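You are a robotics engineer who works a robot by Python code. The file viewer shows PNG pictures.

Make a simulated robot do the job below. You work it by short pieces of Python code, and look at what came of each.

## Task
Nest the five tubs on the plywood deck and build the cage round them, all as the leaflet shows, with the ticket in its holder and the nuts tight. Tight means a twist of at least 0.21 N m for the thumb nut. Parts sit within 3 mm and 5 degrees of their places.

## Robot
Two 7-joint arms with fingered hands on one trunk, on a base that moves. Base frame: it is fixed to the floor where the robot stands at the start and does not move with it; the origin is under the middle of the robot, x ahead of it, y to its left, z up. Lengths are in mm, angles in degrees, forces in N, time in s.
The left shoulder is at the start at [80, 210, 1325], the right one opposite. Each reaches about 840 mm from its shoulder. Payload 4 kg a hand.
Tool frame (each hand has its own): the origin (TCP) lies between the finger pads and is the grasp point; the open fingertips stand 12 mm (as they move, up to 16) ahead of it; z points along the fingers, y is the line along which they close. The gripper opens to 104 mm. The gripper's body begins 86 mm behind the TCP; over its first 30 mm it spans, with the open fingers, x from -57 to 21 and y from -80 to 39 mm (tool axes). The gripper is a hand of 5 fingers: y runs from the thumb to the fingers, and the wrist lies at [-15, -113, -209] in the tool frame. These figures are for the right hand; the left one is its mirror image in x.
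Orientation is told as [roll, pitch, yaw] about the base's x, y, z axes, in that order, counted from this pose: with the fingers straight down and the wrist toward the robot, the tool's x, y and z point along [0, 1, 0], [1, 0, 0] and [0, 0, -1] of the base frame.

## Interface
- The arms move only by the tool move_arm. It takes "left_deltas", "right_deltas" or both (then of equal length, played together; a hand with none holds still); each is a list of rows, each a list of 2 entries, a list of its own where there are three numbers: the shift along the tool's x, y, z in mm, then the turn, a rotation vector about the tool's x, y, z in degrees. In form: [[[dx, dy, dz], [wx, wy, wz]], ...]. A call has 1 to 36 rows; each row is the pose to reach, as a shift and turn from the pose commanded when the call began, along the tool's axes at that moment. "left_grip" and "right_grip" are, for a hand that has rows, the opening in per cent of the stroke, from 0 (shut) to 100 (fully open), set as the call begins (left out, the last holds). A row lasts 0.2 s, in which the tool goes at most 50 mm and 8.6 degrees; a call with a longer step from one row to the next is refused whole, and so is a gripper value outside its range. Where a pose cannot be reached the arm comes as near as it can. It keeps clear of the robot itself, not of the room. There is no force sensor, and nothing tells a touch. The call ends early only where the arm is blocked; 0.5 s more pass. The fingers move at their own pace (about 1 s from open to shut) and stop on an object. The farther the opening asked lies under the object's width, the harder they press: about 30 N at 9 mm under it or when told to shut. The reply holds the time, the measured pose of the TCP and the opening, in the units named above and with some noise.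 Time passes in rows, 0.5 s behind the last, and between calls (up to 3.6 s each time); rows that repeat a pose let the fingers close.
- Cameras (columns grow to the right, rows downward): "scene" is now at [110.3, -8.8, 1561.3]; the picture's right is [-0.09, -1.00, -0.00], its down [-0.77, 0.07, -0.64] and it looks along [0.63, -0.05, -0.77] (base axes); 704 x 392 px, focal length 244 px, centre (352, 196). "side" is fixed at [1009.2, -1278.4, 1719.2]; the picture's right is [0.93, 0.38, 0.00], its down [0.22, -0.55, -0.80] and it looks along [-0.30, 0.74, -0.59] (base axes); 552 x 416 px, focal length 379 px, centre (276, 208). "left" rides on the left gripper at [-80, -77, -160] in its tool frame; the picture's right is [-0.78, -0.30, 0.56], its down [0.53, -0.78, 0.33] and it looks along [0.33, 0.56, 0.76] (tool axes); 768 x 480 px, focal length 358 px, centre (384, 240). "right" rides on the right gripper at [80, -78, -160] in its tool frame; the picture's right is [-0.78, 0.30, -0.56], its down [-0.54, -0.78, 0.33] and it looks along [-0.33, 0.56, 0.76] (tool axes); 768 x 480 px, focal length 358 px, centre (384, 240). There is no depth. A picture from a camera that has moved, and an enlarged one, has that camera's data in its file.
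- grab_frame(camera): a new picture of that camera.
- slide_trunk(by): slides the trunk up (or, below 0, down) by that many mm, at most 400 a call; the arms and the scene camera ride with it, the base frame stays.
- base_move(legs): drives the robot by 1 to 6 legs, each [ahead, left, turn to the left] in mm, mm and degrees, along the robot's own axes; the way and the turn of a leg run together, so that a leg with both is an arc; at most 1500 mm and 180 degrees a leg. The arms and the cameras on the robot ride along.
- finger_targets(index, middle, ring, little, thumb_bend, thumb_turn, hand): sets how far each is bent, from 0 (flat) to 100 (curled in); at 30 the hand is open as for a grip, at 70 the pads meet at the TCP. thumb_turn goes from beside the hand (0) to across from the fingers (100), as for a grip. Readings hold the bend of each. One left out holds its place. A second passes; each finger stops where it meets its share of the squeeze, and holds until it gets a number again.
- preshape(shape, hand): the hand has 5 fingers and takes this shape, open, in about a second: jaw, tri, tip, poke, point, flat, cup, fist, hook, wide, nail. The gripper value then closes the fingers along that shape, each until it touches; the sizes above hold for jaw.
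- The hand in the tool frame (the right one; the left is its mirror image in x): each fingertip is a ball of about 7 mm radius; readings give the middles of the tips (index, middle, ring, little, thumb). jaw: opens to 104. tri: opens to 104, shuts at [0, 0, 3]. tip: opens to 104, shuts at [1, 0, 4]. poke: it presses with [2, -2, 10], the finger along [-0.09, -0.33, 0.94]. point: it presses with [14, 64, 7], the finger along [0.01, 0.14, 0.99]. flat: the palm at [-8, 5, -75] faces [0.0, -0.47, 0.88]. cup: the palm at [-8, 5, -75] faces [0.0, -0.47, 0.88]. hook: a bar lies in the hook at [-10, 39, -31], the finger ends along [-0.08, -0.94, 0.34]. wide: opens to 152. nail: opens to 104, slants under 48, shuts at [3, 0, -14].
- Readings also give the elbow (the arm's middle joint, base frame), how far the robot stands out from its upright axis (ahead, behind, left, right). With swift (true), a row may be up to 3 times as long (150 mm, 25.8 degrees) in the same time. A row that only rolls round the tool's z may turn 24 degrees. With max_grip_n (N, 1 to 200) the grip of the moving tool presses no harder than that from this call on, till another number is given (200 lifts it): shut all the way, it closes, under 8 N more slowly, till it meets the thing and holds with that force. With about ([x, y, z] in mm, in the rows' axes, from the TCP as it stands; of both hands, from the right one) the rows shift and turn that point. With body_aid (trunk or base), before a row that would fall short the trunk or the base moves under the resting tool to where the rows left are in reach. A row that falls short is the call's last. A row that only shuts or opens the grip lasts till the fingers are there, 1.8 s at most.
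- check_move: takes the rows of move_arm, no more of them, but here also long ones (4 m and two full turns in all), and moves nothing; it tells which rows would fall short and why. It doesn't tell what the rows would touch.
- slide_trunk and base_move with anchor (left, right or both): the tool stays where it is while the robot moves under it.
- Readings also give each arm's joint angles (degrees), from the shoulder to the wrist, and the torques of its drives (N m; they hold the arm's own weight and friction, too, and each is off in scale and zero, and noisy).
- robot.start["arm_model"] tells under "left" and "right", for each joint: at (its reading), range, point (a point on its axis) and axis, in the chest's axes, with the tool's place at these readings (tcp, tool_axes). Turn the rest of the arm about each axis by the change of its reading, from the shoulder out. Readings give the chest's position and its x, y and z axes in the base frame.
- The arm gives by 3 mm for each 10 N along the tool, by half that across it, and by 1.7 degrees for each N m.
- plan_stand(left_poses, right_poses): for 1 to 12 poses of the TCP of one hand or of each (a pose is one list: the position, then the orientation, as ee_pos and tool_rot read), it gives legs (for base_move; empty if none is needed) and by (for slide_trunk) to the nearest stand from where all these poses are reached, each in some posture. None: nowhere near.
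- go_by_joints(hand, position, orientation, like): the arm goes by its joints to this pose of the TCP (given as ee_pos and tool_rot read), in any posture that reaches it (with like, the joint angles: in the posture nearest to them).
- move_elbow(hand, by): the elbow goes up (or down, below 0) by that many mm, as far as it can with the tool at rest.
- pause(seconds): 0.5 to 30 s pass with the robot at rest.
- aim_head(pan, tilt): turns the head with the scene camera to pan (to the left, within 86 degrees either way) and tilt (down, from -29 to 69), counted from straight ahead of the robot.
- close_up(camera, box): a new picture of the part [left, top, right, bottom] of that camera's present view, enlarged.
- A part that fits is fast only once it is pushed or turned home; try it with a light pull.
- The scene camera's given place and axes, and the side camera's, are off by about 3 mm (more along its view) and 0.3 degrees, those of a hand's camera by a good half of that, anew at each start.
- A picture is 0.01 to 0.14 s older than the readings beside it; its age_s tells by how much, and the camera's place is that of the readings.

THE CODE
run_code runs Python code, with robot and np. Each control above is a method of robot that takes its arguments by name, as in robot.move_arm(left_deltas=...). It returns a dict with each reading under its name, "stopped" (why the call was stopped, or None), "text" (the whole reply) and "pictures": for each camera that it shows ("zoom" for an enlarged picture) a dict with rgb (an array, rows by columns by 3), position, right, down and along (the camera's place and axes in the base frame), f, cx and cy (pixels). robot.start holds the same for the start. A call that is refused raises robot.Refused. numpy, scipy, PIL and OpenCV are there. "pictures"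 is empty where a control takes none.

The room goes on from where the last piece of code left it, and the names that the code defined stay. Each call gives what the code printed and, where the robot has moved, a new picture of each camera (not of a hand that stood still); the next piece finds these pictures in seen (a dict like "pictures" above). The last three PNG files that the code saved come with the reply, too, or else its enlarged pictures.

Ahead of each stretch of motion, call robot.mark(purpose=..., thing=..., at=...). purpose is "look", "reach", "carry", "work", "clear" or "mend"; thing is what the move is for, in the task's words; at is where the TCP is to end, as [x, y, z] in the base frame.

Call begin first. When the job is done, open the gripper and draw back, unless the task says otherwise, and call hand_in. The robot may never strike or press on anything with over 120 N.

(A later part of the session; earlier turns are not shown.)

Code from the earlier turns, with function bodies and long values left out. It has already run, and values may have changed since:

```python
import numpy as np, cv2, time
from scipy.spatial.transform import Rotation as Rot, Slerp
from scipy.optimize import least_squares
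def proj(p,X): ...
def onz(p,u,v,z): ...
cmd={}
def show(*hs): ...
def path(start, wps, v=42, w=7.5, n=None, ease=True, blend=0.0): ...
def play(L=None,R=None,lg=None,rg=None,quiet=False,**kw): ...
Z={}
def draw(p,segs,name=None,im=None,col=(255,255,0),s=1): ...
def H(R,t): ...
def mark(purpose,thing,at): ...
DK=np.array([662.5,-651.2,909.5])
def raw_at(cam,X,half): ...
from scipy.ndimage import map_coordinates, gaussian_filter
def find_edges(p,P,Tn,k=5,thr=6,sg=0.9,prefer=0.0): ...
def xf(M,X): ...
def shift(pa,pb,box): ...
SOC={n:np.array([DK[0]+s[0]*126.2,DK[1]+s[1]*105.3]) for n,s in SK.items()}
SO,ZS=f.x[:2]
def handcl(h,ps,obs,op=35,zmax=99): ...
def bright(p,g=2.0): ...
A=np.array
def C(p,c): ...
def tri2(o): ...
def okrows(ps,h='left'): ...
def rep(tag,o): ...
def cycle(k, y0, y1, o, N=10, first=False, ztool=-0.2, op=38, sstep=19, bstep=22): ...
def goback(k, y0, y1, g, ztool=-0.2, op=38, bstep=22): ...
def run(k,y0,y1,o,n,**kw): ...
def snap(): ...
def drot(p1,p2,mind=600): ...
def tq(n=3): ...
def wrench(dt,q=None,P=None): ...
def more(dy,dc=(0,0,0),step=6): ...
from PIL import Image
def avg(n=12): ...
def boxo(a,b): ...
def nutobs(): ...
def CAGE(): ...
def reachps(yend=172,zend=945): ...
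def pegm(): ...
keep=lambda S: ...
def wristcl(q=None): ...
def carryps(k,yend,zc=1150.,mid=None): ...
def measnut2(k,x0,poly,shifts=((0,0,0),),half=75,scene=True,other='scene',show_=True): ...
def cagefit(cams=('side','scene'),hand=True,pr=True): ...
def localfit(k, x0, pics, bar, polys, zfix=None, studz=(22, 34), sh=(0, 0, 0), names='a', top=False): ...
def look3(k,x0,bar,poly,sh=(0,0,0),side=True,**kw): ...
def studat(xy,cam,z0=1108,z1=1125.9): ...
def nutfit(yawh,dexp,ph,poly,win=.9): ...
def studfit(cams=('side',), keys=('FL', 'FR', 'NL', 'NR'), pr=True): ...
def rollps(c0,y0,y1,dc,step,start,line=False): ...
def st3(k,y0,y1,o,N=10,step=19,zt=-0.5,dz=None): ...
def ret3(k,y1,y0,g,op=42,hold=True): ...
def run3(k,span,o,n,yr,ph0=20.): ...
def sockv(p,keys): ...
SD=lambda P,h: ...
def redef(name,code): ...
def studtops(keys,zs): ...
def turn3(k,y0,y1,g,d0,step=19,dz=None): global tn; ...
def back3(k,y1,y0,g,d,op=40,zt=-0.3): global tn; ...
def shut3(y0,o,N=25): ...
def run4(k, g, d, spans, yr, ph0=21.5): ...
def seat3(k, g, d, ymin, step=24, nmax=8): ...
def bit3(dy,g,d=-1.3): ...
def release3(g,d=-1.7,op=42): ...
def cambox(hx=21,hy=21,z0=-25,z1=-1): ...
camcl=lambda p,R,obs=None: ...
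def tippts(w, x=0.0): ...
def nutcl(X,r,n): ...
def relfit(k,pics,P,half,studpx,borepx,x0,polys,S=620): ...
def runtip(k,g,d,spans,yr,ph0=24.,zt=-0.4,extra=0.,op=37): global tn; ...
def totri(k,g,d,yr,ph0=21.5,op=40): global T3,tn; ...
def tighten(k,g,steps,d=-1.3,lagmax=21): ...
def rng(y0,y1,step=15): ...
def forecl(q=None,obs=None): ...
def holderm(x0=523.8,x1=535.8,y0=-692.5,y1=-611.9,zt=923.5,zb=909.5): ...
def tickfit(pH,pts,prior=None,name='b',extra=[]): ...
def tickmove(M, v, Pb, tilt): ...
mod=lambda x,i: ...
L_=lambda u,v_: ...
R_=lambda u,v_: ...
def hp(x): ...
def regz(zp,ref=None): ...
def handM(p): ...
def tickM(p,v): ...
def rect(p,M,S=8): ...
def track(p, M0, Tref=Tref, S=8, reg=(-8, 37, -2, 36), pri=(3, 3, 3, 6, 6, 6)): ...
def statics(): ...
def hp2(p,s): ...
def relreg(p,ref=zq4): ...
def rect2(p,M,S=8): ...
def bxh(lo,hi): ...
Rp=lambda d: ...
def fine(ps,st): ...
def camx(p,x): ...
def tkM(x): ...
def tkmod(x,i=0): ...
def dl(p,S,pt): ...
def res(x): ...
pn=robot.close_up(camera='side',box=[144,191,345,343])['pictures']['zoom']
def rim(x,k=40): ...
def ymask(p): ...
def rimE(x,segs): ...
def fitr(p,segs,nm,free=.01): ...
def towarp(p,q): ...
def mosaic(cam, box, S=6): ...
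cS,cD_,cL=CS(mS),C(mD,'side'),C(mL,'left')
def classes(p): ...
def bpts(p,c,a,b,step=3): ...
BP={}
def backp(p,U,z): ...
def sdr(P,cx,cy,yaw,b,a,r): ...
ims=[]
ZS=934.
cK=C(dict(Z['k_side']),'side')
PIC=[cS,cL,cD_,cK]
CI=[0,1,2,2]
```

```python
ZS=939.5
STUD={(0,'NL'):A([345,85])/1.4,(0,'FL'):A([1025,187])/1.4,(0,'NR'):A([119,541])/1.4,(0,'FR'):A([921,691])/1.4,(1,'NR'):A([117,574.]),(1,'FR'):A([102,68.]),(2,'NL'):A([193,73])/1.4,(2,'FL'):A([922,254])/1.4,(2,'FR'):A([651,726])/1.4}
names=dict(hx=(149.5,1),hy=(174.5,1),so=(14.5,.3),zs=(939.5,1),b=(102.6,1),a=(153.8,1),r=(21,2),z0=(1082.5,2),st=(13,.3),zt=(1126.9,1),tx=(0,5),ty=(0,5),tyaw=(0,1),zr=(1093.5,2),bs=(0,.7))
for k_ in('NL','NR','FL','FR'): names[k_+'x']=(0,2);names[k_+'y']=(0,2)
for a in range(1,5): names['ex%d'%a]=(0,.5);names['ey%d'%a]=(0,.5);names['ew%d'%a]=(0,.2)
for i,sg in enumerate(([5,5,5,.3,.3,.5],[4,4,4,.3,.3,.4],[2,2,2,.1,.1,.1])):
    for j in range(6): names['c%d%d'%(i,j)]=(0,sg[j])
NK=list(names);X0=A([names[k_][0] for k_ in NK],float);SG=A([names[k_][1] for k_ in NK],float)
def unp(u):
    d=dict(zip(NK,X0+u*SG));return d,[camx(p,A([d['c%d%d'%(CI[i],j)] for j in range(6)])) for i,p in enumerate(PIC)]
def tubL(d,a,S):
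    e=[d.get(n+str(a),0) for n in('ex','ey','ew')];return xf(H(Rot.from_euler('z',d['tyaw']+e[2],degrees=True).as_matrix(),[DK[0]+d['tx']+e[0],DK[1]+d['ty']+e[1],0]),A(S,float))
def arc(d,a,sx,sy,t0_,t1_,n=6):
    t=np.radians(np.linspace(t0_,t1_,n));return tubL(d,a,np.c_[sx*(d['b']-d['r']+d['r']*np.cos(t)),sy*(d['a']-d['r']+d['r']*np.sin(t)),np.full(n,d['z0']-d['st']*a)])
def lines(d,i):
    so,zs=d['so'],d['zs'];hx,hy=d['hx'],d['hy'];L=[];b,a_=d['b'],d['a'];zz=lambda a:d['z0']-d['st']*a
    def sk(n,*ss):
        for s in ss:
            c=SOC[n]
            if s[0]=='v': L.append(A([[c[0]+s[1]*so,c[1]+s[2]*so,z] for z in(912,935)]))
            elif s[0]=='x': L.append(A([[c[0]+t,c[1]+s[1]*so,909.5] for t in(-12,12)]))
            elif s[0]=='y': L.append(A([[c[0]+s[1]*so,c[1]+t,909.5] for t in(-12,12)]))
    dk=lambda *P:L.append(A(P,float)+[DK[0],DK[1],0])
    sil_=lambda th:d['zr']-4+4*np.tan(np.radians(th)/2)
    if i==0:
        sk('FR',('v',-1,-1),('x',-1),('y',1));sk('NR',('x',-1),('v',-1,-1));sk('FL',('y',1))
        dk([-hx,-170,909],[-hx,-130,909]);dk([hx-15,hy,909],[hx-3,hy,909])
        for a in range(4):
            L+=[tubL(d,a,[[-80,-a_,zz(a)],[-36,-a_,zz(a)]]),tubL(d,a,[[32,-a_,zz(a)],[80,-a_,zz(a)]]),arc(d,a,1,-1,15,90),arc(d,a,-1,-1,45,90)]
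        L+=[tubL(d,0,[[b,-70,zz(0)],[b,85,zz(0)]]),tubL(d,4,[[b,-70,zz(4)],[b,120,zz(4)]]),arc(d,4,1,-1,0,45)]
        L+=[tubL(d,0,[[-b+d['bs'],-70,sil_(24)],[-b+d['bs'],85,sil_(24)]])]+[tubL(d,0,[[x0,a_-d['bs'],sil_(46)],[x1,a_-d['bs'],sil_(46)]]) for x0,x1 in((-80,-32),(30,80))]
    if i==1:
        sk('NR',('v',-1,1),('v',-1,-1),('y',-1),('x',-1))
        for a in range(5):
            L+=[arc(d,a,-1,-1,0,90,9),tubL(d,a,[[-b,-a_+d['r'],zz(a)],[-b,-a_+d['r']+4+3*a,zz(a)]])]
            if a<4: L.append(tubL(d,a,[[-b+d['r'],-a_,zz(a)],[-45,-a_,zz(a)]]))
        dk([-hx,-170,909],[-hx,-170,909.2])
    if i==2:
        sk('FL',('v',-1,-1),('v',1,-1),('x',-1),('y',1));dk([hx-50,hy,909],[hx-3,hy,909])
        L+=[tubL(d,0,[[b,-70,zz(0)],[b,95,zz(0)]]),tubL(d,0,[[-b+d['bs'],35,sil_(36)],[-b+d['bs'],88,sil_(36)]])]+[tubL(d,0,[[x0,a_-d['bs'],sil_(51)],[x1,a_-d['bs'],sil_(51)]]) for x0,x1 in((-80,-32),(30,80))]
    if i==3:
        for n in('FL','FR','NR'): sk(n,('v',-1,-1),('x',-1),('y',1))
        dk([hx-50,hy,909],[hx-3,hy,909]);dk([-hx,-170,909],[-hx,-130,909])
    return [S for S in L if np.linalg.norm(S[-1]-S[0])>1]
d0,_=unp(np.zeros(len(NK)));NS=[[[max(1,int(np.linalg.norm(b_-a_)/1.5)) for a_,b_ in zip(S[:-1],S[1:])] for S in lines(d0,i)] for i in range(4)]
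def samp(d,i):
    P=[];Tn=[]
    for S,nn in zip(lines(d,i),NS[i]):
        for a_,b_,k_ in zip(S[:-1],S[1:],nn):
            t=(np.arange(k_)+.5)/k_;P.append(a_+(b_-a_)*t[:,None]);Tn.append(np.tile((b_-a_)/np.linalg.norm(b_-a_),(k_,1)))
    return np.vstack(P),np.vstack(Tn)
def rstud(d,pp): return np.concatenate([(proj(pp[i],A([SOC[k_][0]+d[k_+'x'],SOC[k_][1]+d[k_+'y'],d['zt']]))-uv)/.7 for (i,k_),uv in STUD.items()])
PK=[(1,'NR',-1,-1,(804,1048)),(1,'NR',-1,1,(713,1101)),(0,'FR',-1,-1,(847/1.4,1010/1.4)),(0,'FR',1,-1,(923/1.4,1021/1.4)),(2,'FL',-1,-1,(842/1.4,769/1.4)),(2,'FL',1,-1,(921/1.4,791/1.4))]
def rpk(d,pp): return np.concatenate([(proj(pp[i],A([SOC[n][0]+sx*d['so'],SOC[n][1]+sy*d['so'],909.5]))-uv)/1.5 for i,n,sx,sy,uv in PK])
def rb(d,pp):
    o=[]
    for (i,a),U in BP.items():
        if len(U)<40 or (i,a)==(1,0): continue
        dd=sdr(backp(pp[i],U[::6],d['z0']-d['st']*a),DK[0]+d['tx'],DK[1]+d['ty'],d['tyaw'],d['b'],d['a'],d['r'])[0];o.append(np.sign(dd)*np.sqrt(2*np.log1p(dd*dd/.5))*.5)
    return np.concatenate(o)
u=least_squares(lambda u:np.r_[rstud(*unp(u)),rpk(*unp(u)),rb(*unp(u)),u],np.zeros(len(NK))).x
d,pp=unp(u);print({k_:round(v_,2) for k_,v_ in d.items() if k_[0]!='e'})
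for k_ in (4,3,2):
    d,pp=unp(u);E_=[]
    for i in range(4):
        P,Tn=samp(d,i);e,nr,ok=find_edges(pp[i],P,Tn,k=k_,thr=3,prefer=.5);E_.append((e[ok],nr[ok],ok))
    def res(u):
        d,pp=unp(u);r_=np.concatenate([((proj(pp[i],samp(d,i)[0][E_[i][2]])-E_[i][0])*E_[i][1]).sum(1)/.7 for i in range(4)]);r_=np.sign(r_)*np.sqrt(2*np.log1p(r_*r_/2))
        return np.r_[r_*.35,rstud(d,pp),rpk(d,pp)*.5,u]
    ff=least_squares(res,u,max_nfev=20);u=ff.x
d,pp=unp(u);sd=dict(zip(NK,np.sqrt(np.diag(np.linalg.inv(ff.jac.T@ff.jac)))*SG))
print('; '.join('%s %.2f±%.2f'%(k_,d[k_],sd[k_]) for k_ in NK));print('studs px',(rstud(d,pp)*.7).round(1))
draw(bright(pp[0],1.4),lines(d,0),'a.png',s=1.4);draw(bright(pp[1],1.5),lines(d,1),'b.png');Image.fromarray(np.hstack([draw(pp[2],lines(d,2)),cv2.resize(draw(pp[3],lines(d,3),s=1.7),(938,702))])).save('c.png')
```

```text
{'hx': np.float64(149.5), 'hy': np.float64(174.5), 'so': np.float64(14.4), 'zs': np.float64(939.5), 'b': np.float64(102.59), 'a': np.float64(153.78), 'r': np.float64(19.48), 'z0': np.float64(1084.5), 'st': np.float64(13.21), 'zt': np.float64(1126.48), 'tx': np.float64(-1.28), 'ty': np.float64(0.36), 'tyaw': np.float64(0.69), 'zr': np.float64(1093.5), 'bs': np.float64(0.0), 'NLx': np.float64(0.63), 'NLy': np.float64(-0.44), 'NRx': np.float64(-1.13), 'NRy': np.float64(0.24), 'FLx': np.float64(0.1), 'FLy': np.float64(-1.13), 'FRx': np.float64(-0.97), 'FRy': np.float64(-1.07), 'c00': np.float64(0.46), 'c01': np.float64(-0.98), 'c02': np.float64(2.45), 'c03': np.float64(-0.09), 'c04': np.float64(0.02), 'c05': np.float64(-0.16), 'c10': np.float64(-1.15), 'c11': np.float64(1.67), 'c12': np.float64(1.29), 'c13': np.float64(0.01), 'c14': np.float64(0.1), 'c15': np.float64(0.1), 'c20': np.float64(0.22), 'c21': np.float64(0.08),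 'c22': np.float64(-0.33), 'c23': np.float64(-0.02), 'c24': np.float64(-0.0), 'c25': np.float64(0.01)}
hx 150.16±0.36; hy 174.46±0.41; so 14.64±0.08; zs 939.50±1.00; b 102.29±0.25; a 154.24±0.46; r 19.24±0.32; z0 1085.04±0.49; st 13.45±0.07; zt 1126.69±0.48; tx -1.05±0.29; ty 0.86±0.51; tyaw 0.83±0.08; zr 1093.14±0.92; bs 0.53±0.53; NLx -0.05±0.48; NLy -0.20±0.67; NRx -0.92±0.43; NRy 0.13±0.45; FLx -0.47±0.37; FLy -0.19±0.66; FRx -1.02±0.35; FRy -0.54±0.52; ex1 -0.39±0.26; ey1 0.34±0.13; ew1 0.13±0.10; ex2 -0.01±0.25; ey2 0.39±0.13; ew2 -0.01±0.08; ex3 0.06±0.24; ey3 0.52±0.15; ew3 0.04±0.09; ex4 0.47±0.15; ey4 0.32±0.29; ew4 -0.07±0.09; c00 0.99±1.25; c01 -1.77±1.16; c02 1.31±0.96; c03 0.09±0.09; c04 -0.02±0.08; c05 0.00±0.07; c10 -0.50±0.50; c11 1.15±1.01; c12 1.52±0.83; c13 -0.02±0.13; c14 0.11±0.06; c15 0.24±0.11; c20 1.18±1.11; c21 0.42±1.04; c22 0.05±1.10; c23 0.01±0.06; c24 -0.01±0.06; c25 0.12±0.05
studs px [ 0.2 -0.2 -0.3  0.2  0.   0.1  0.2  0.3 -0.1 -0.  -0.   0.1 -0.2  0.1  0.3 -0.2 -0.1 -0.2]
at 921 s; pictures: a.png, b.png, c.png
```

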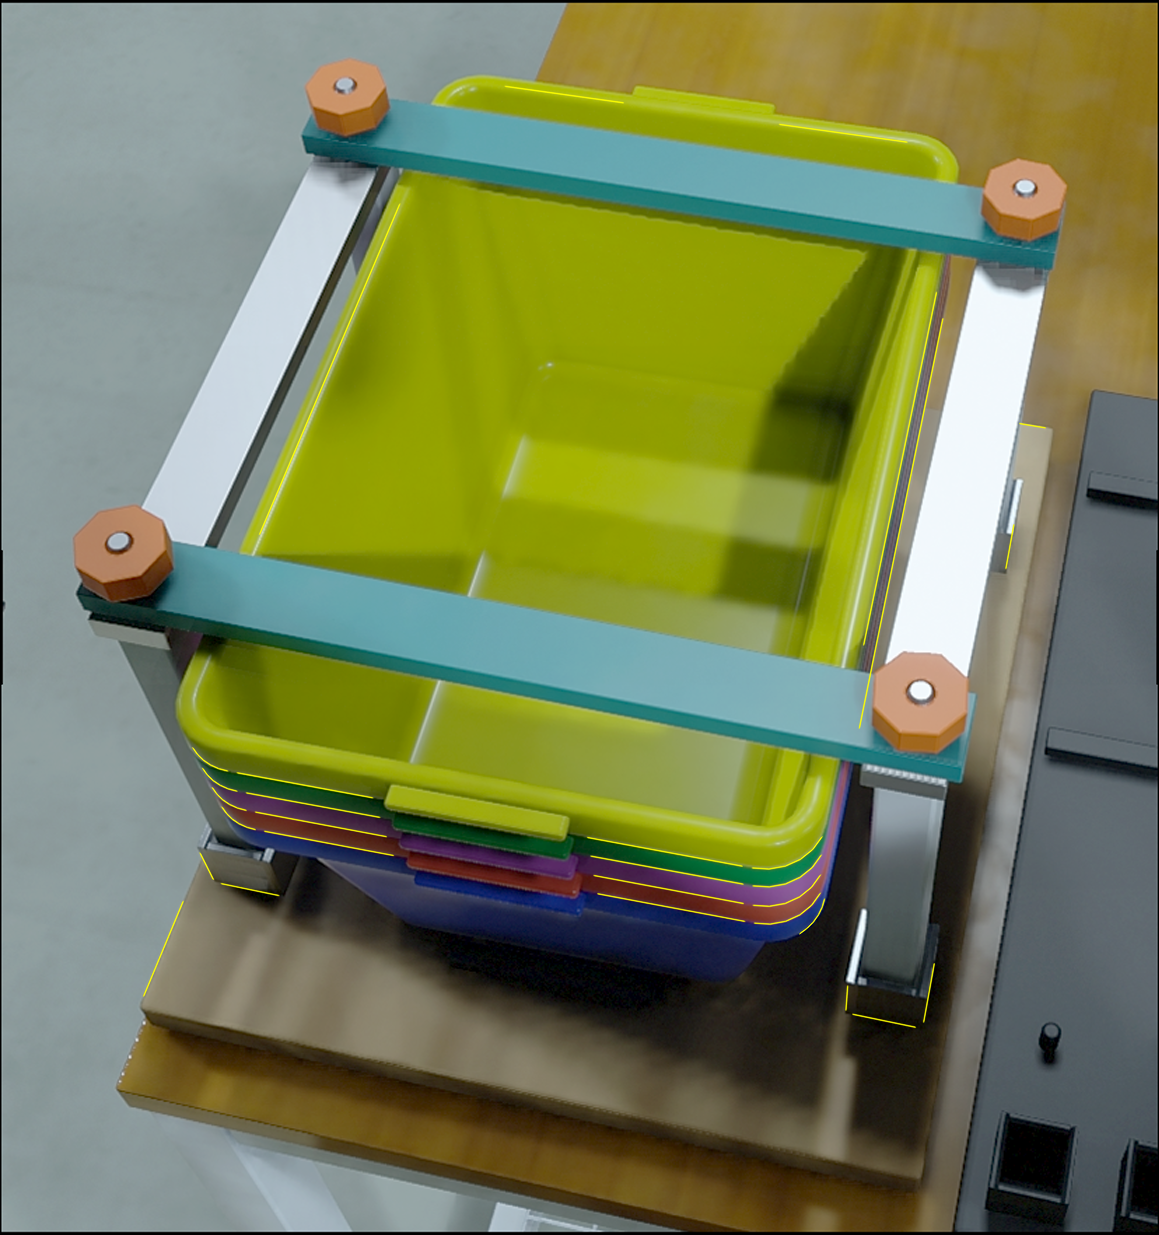

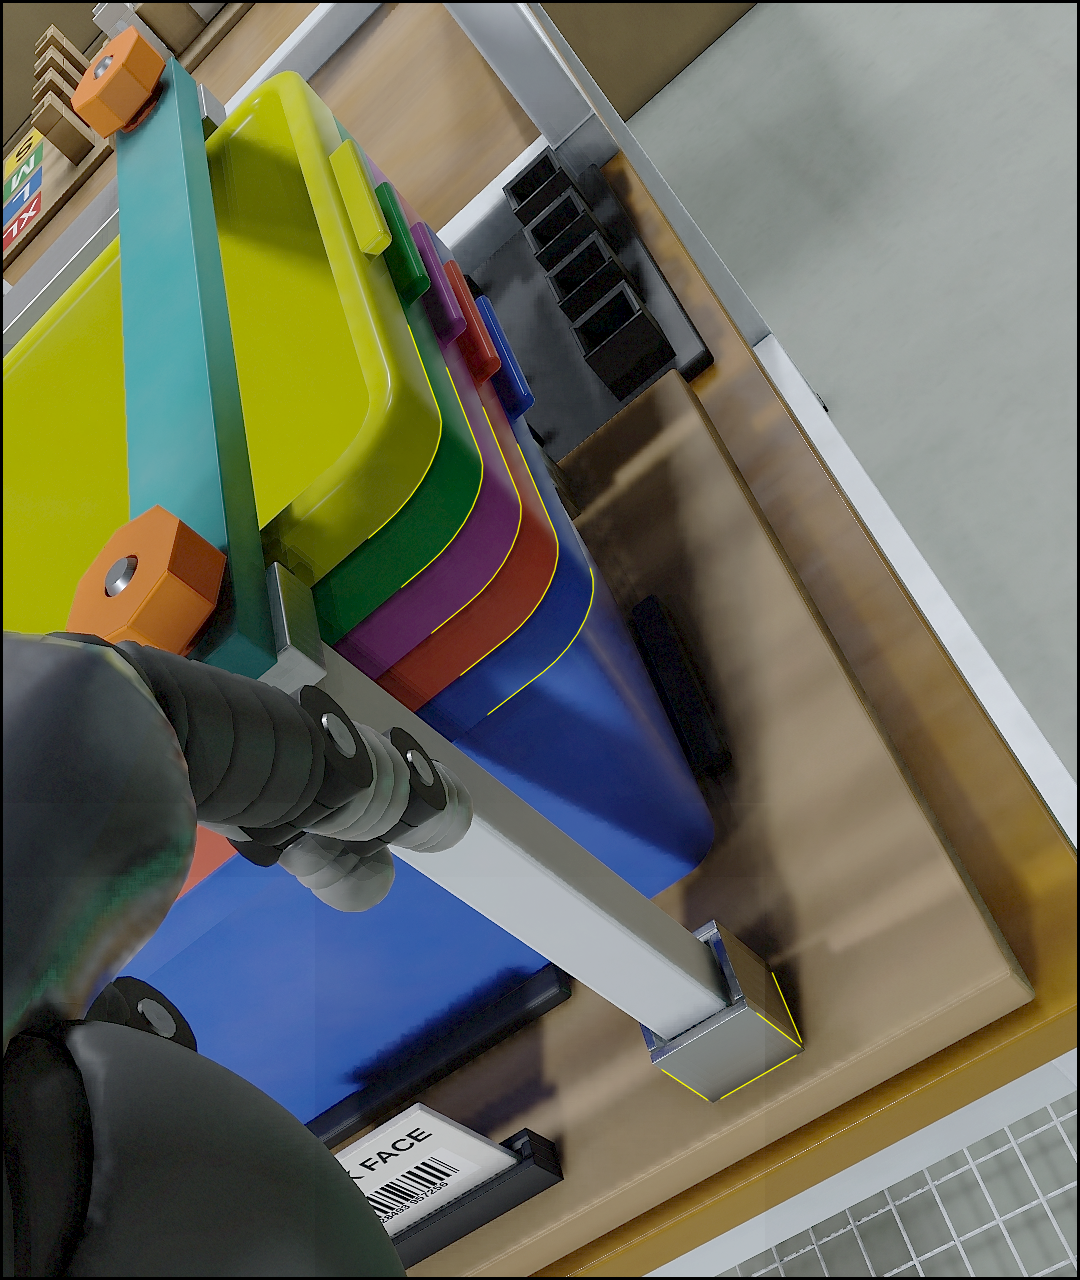

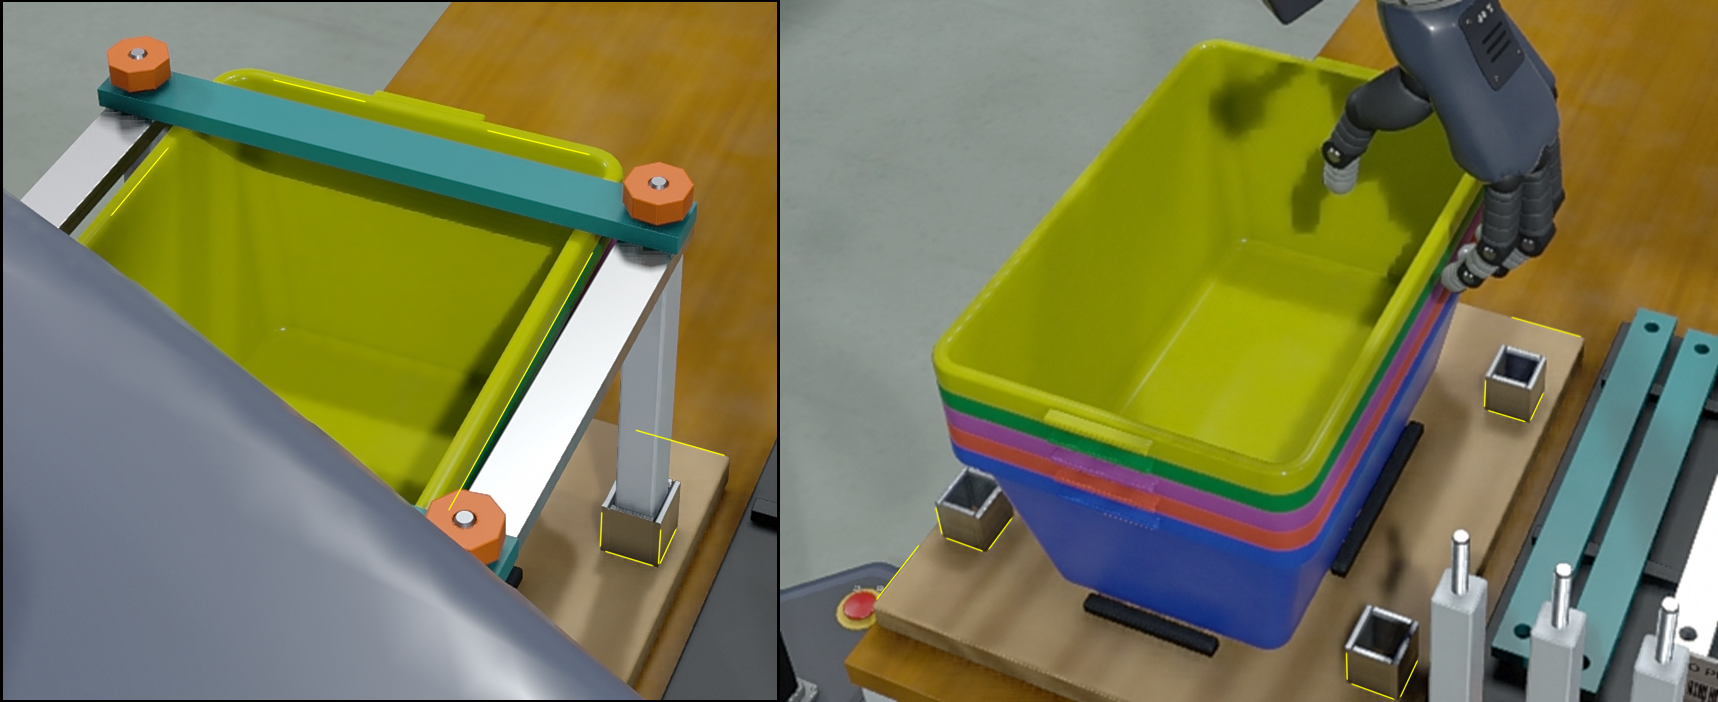

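```python
j=NK.index('zr');X0[j]=1098.5;u[j]=0
for k_ in (4,3,2):
    d,pp=unp(u);E_=[]
    for i in range(4):
        P,Tn=samp(d,i);e,nr,ok=find_edges(pp[i],P,Tn,k=k_,thr=3,prefer=.5);E_.append((e[ok],nr[ok],ok))
    ff=least_squares(res,u,max_nfev=20);u=ff.x
d,pp=unp(u);sd=dict(zip(NK,np.sqrt(np.diag(np.linalg.inv(ff.jac.T@ff.jac)))*SG))
print('; '.join('%s %.2f±%.2f'%(k_,d[k_],sd[k_]) for k_ in NK if k_[0]!='c'))
Image.fromarray(np.hstack([draw(bright(pp[0],1.3),lines(d,0))[:702],draw(pp[2],lines(d,2))])).save('c.png')
```

```text
hx 150.01±0.37; hy 174.35±0.42; so 14.64±0.08; zs 939.50±1.00; b 102.70±0.25; a 153.26±0.46; r 19.34±0.33; z0 1085.28±0.49; st 13.41±0.07; zt 1126.60±0.48; tx -1.31±0.30; ty -0.23±0.50; tyaw 0.88±0.08; zr 1099.03±0.92; bs -0.11±0.52; NLx 0.13±0.48; NLy -0.28±0.66; NRx -0.81±0.43; NRy 0.12±0.44; FLx -0.41±0.37; FLy -0.31±0.65; FRx -1.00±0.35; FRy -0.51±0.51; ex1 -0.32±0.27; ey1 0.31±0.12; ew1 0.10±0.09; ex2 0.05±0.24; ey2 0.34±0.13; ew2 -0.05±0.08; ex3 0.12±0.25; ey3 0.46±0.15; ew3 -0.02±0.09; ex4 0.47±0.15; ey4 0.25±0.29; ew4 -0.10±0.09
at 921 s; pictures: c.png
```

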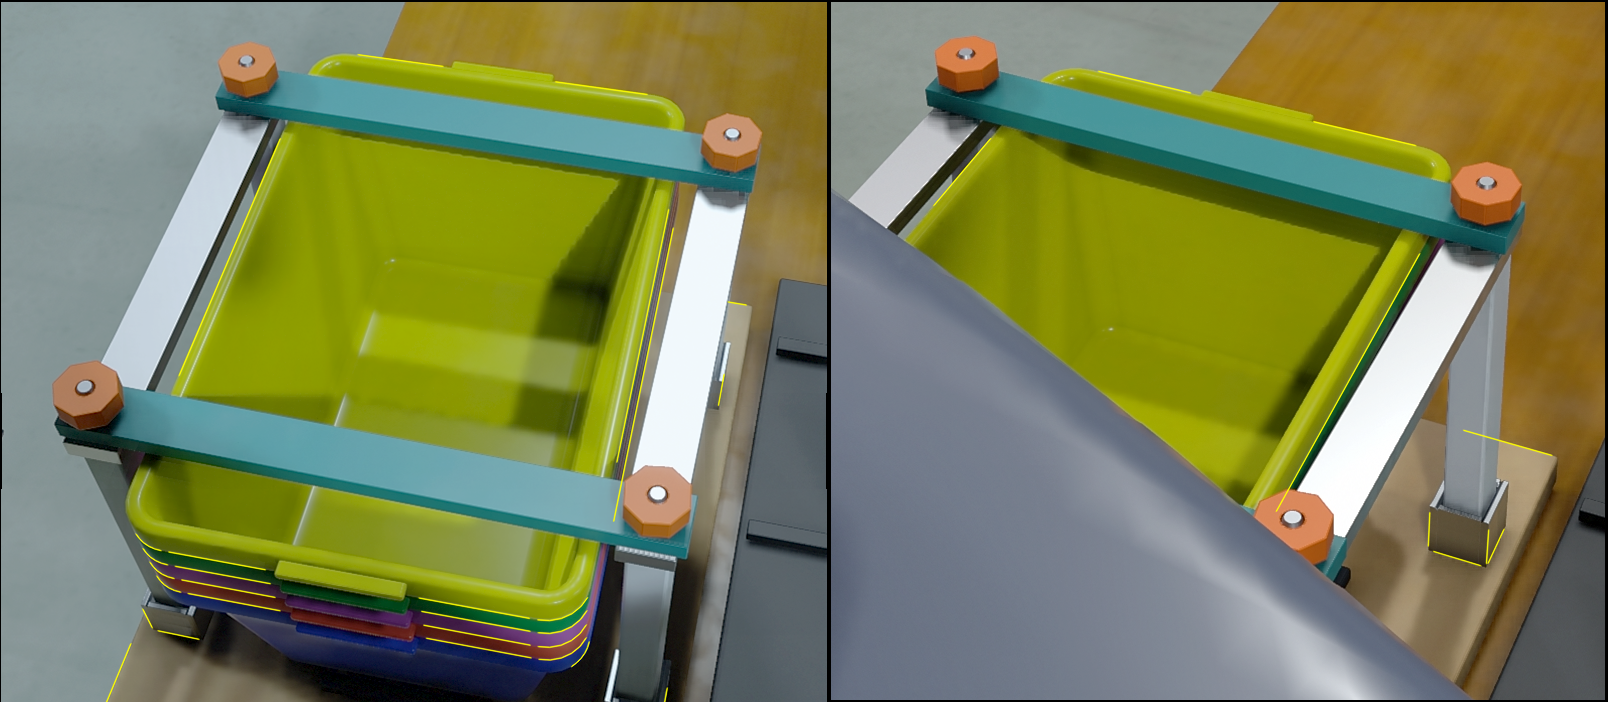

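```python
p1_,Rc=cmd['left'];Pe=p1_+[-62,-38,12]
L=path(cmd['left'],[(Pe,Rc)],v=25)
print(handcl('left',L,CAGE(),op=100))
if okrows(L):
    mark('clear','cage',Pe);r=play(L=L)
zl=C(raw_at('left',[600,-680,1020],190),'left');Image.fromarray(draw(bright(zl,1.4),[],s=1.5)).save('a.png')
pn2=robot.close_up(camera='side',box=[144,191,345,343])['pictures']['zoom'];print([shift(pn,pn2,b).round(2) for b in((190,25,240,60),(262,130,290,160),(420,60,465,110))]);show()
```

```text
[46, 68, 89, 98]
left pos [356.2, -817.4, 1092.9] rot [2.3, -9.3, 1.6] w 96.8 | cmd [ 356.4 -815.4 1091.7] [ 2.3 -9.   1.4] q [101.4, 69.9, -86.7, 62.0, 113.7, -102.9, -115.8] elbow [327.4, -1093.7, 1304.2]
[array([-0.,  0.]), array([-0. , -0.1]), array([-0., -0.])]
left pos [356.2, -817.4, 1092.9] rot [2.3, -9.3, 1.6] w 96.8 | cmd [ 356.4 -815.4 1091.7] [ 2.3 -9.   1.4] q [101.4, 69.9, -86.7, 62.0, 113.7, -102.9, -115.8] elbow [327.4, -1093.7, 1304.2]
right pos [1281.1, -995.1, 948.3] rot [-9.5, 0.3, 120.6] w 46.0 | cmd [1280.9 -995.3  948.6] [ -9.5   0.2 120.5] q [108.0, 86.0, -145.2, 94.2, 160.7, -19.3, -126.4] elbow [1279.5, -1288.2, 1402.9]
at 928 s; pictures: scene, left, side, a.png
```

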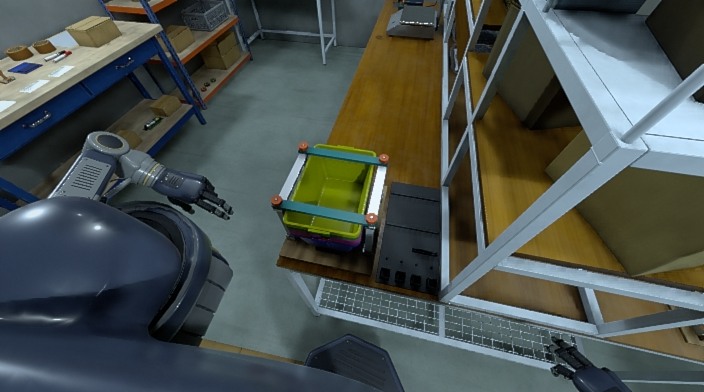

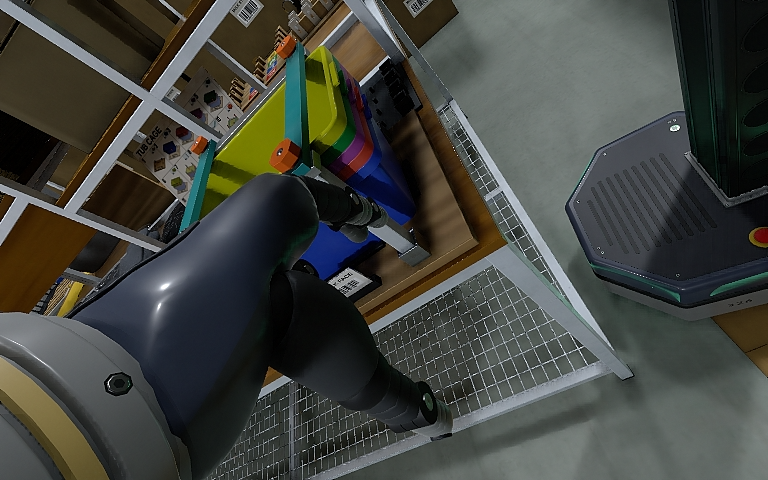

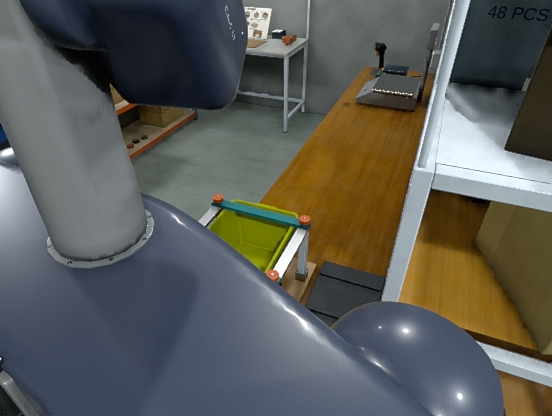

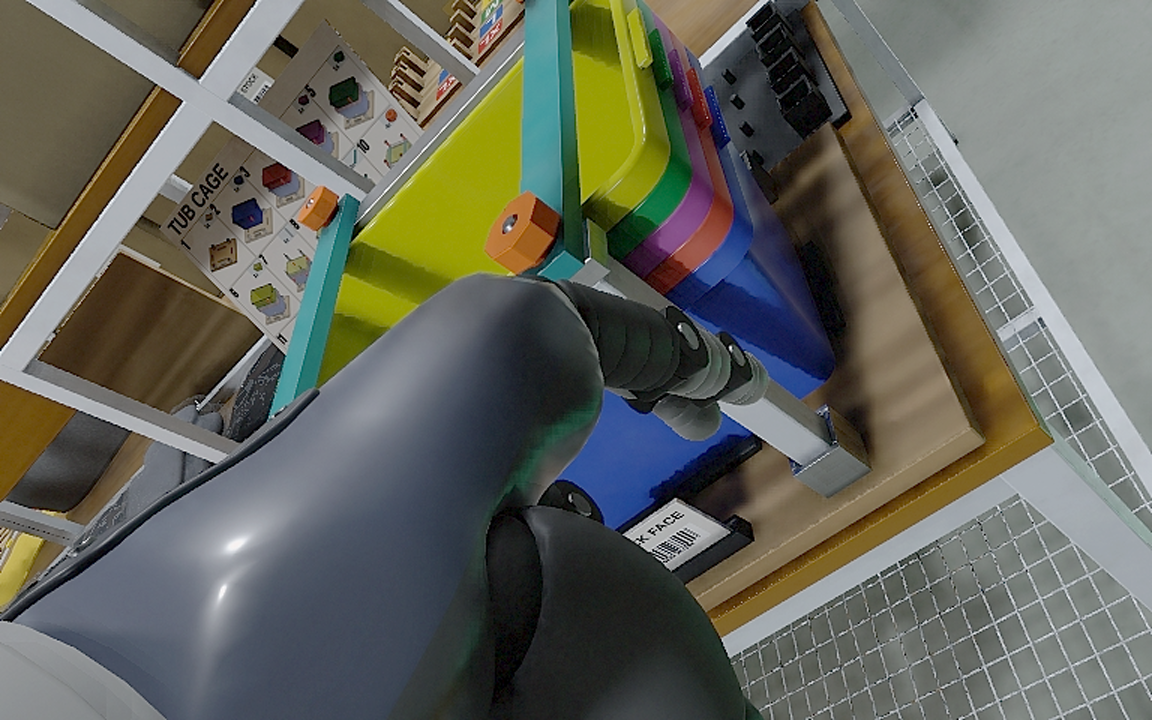

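Request:
hand_in()

```text
Handed in.
```

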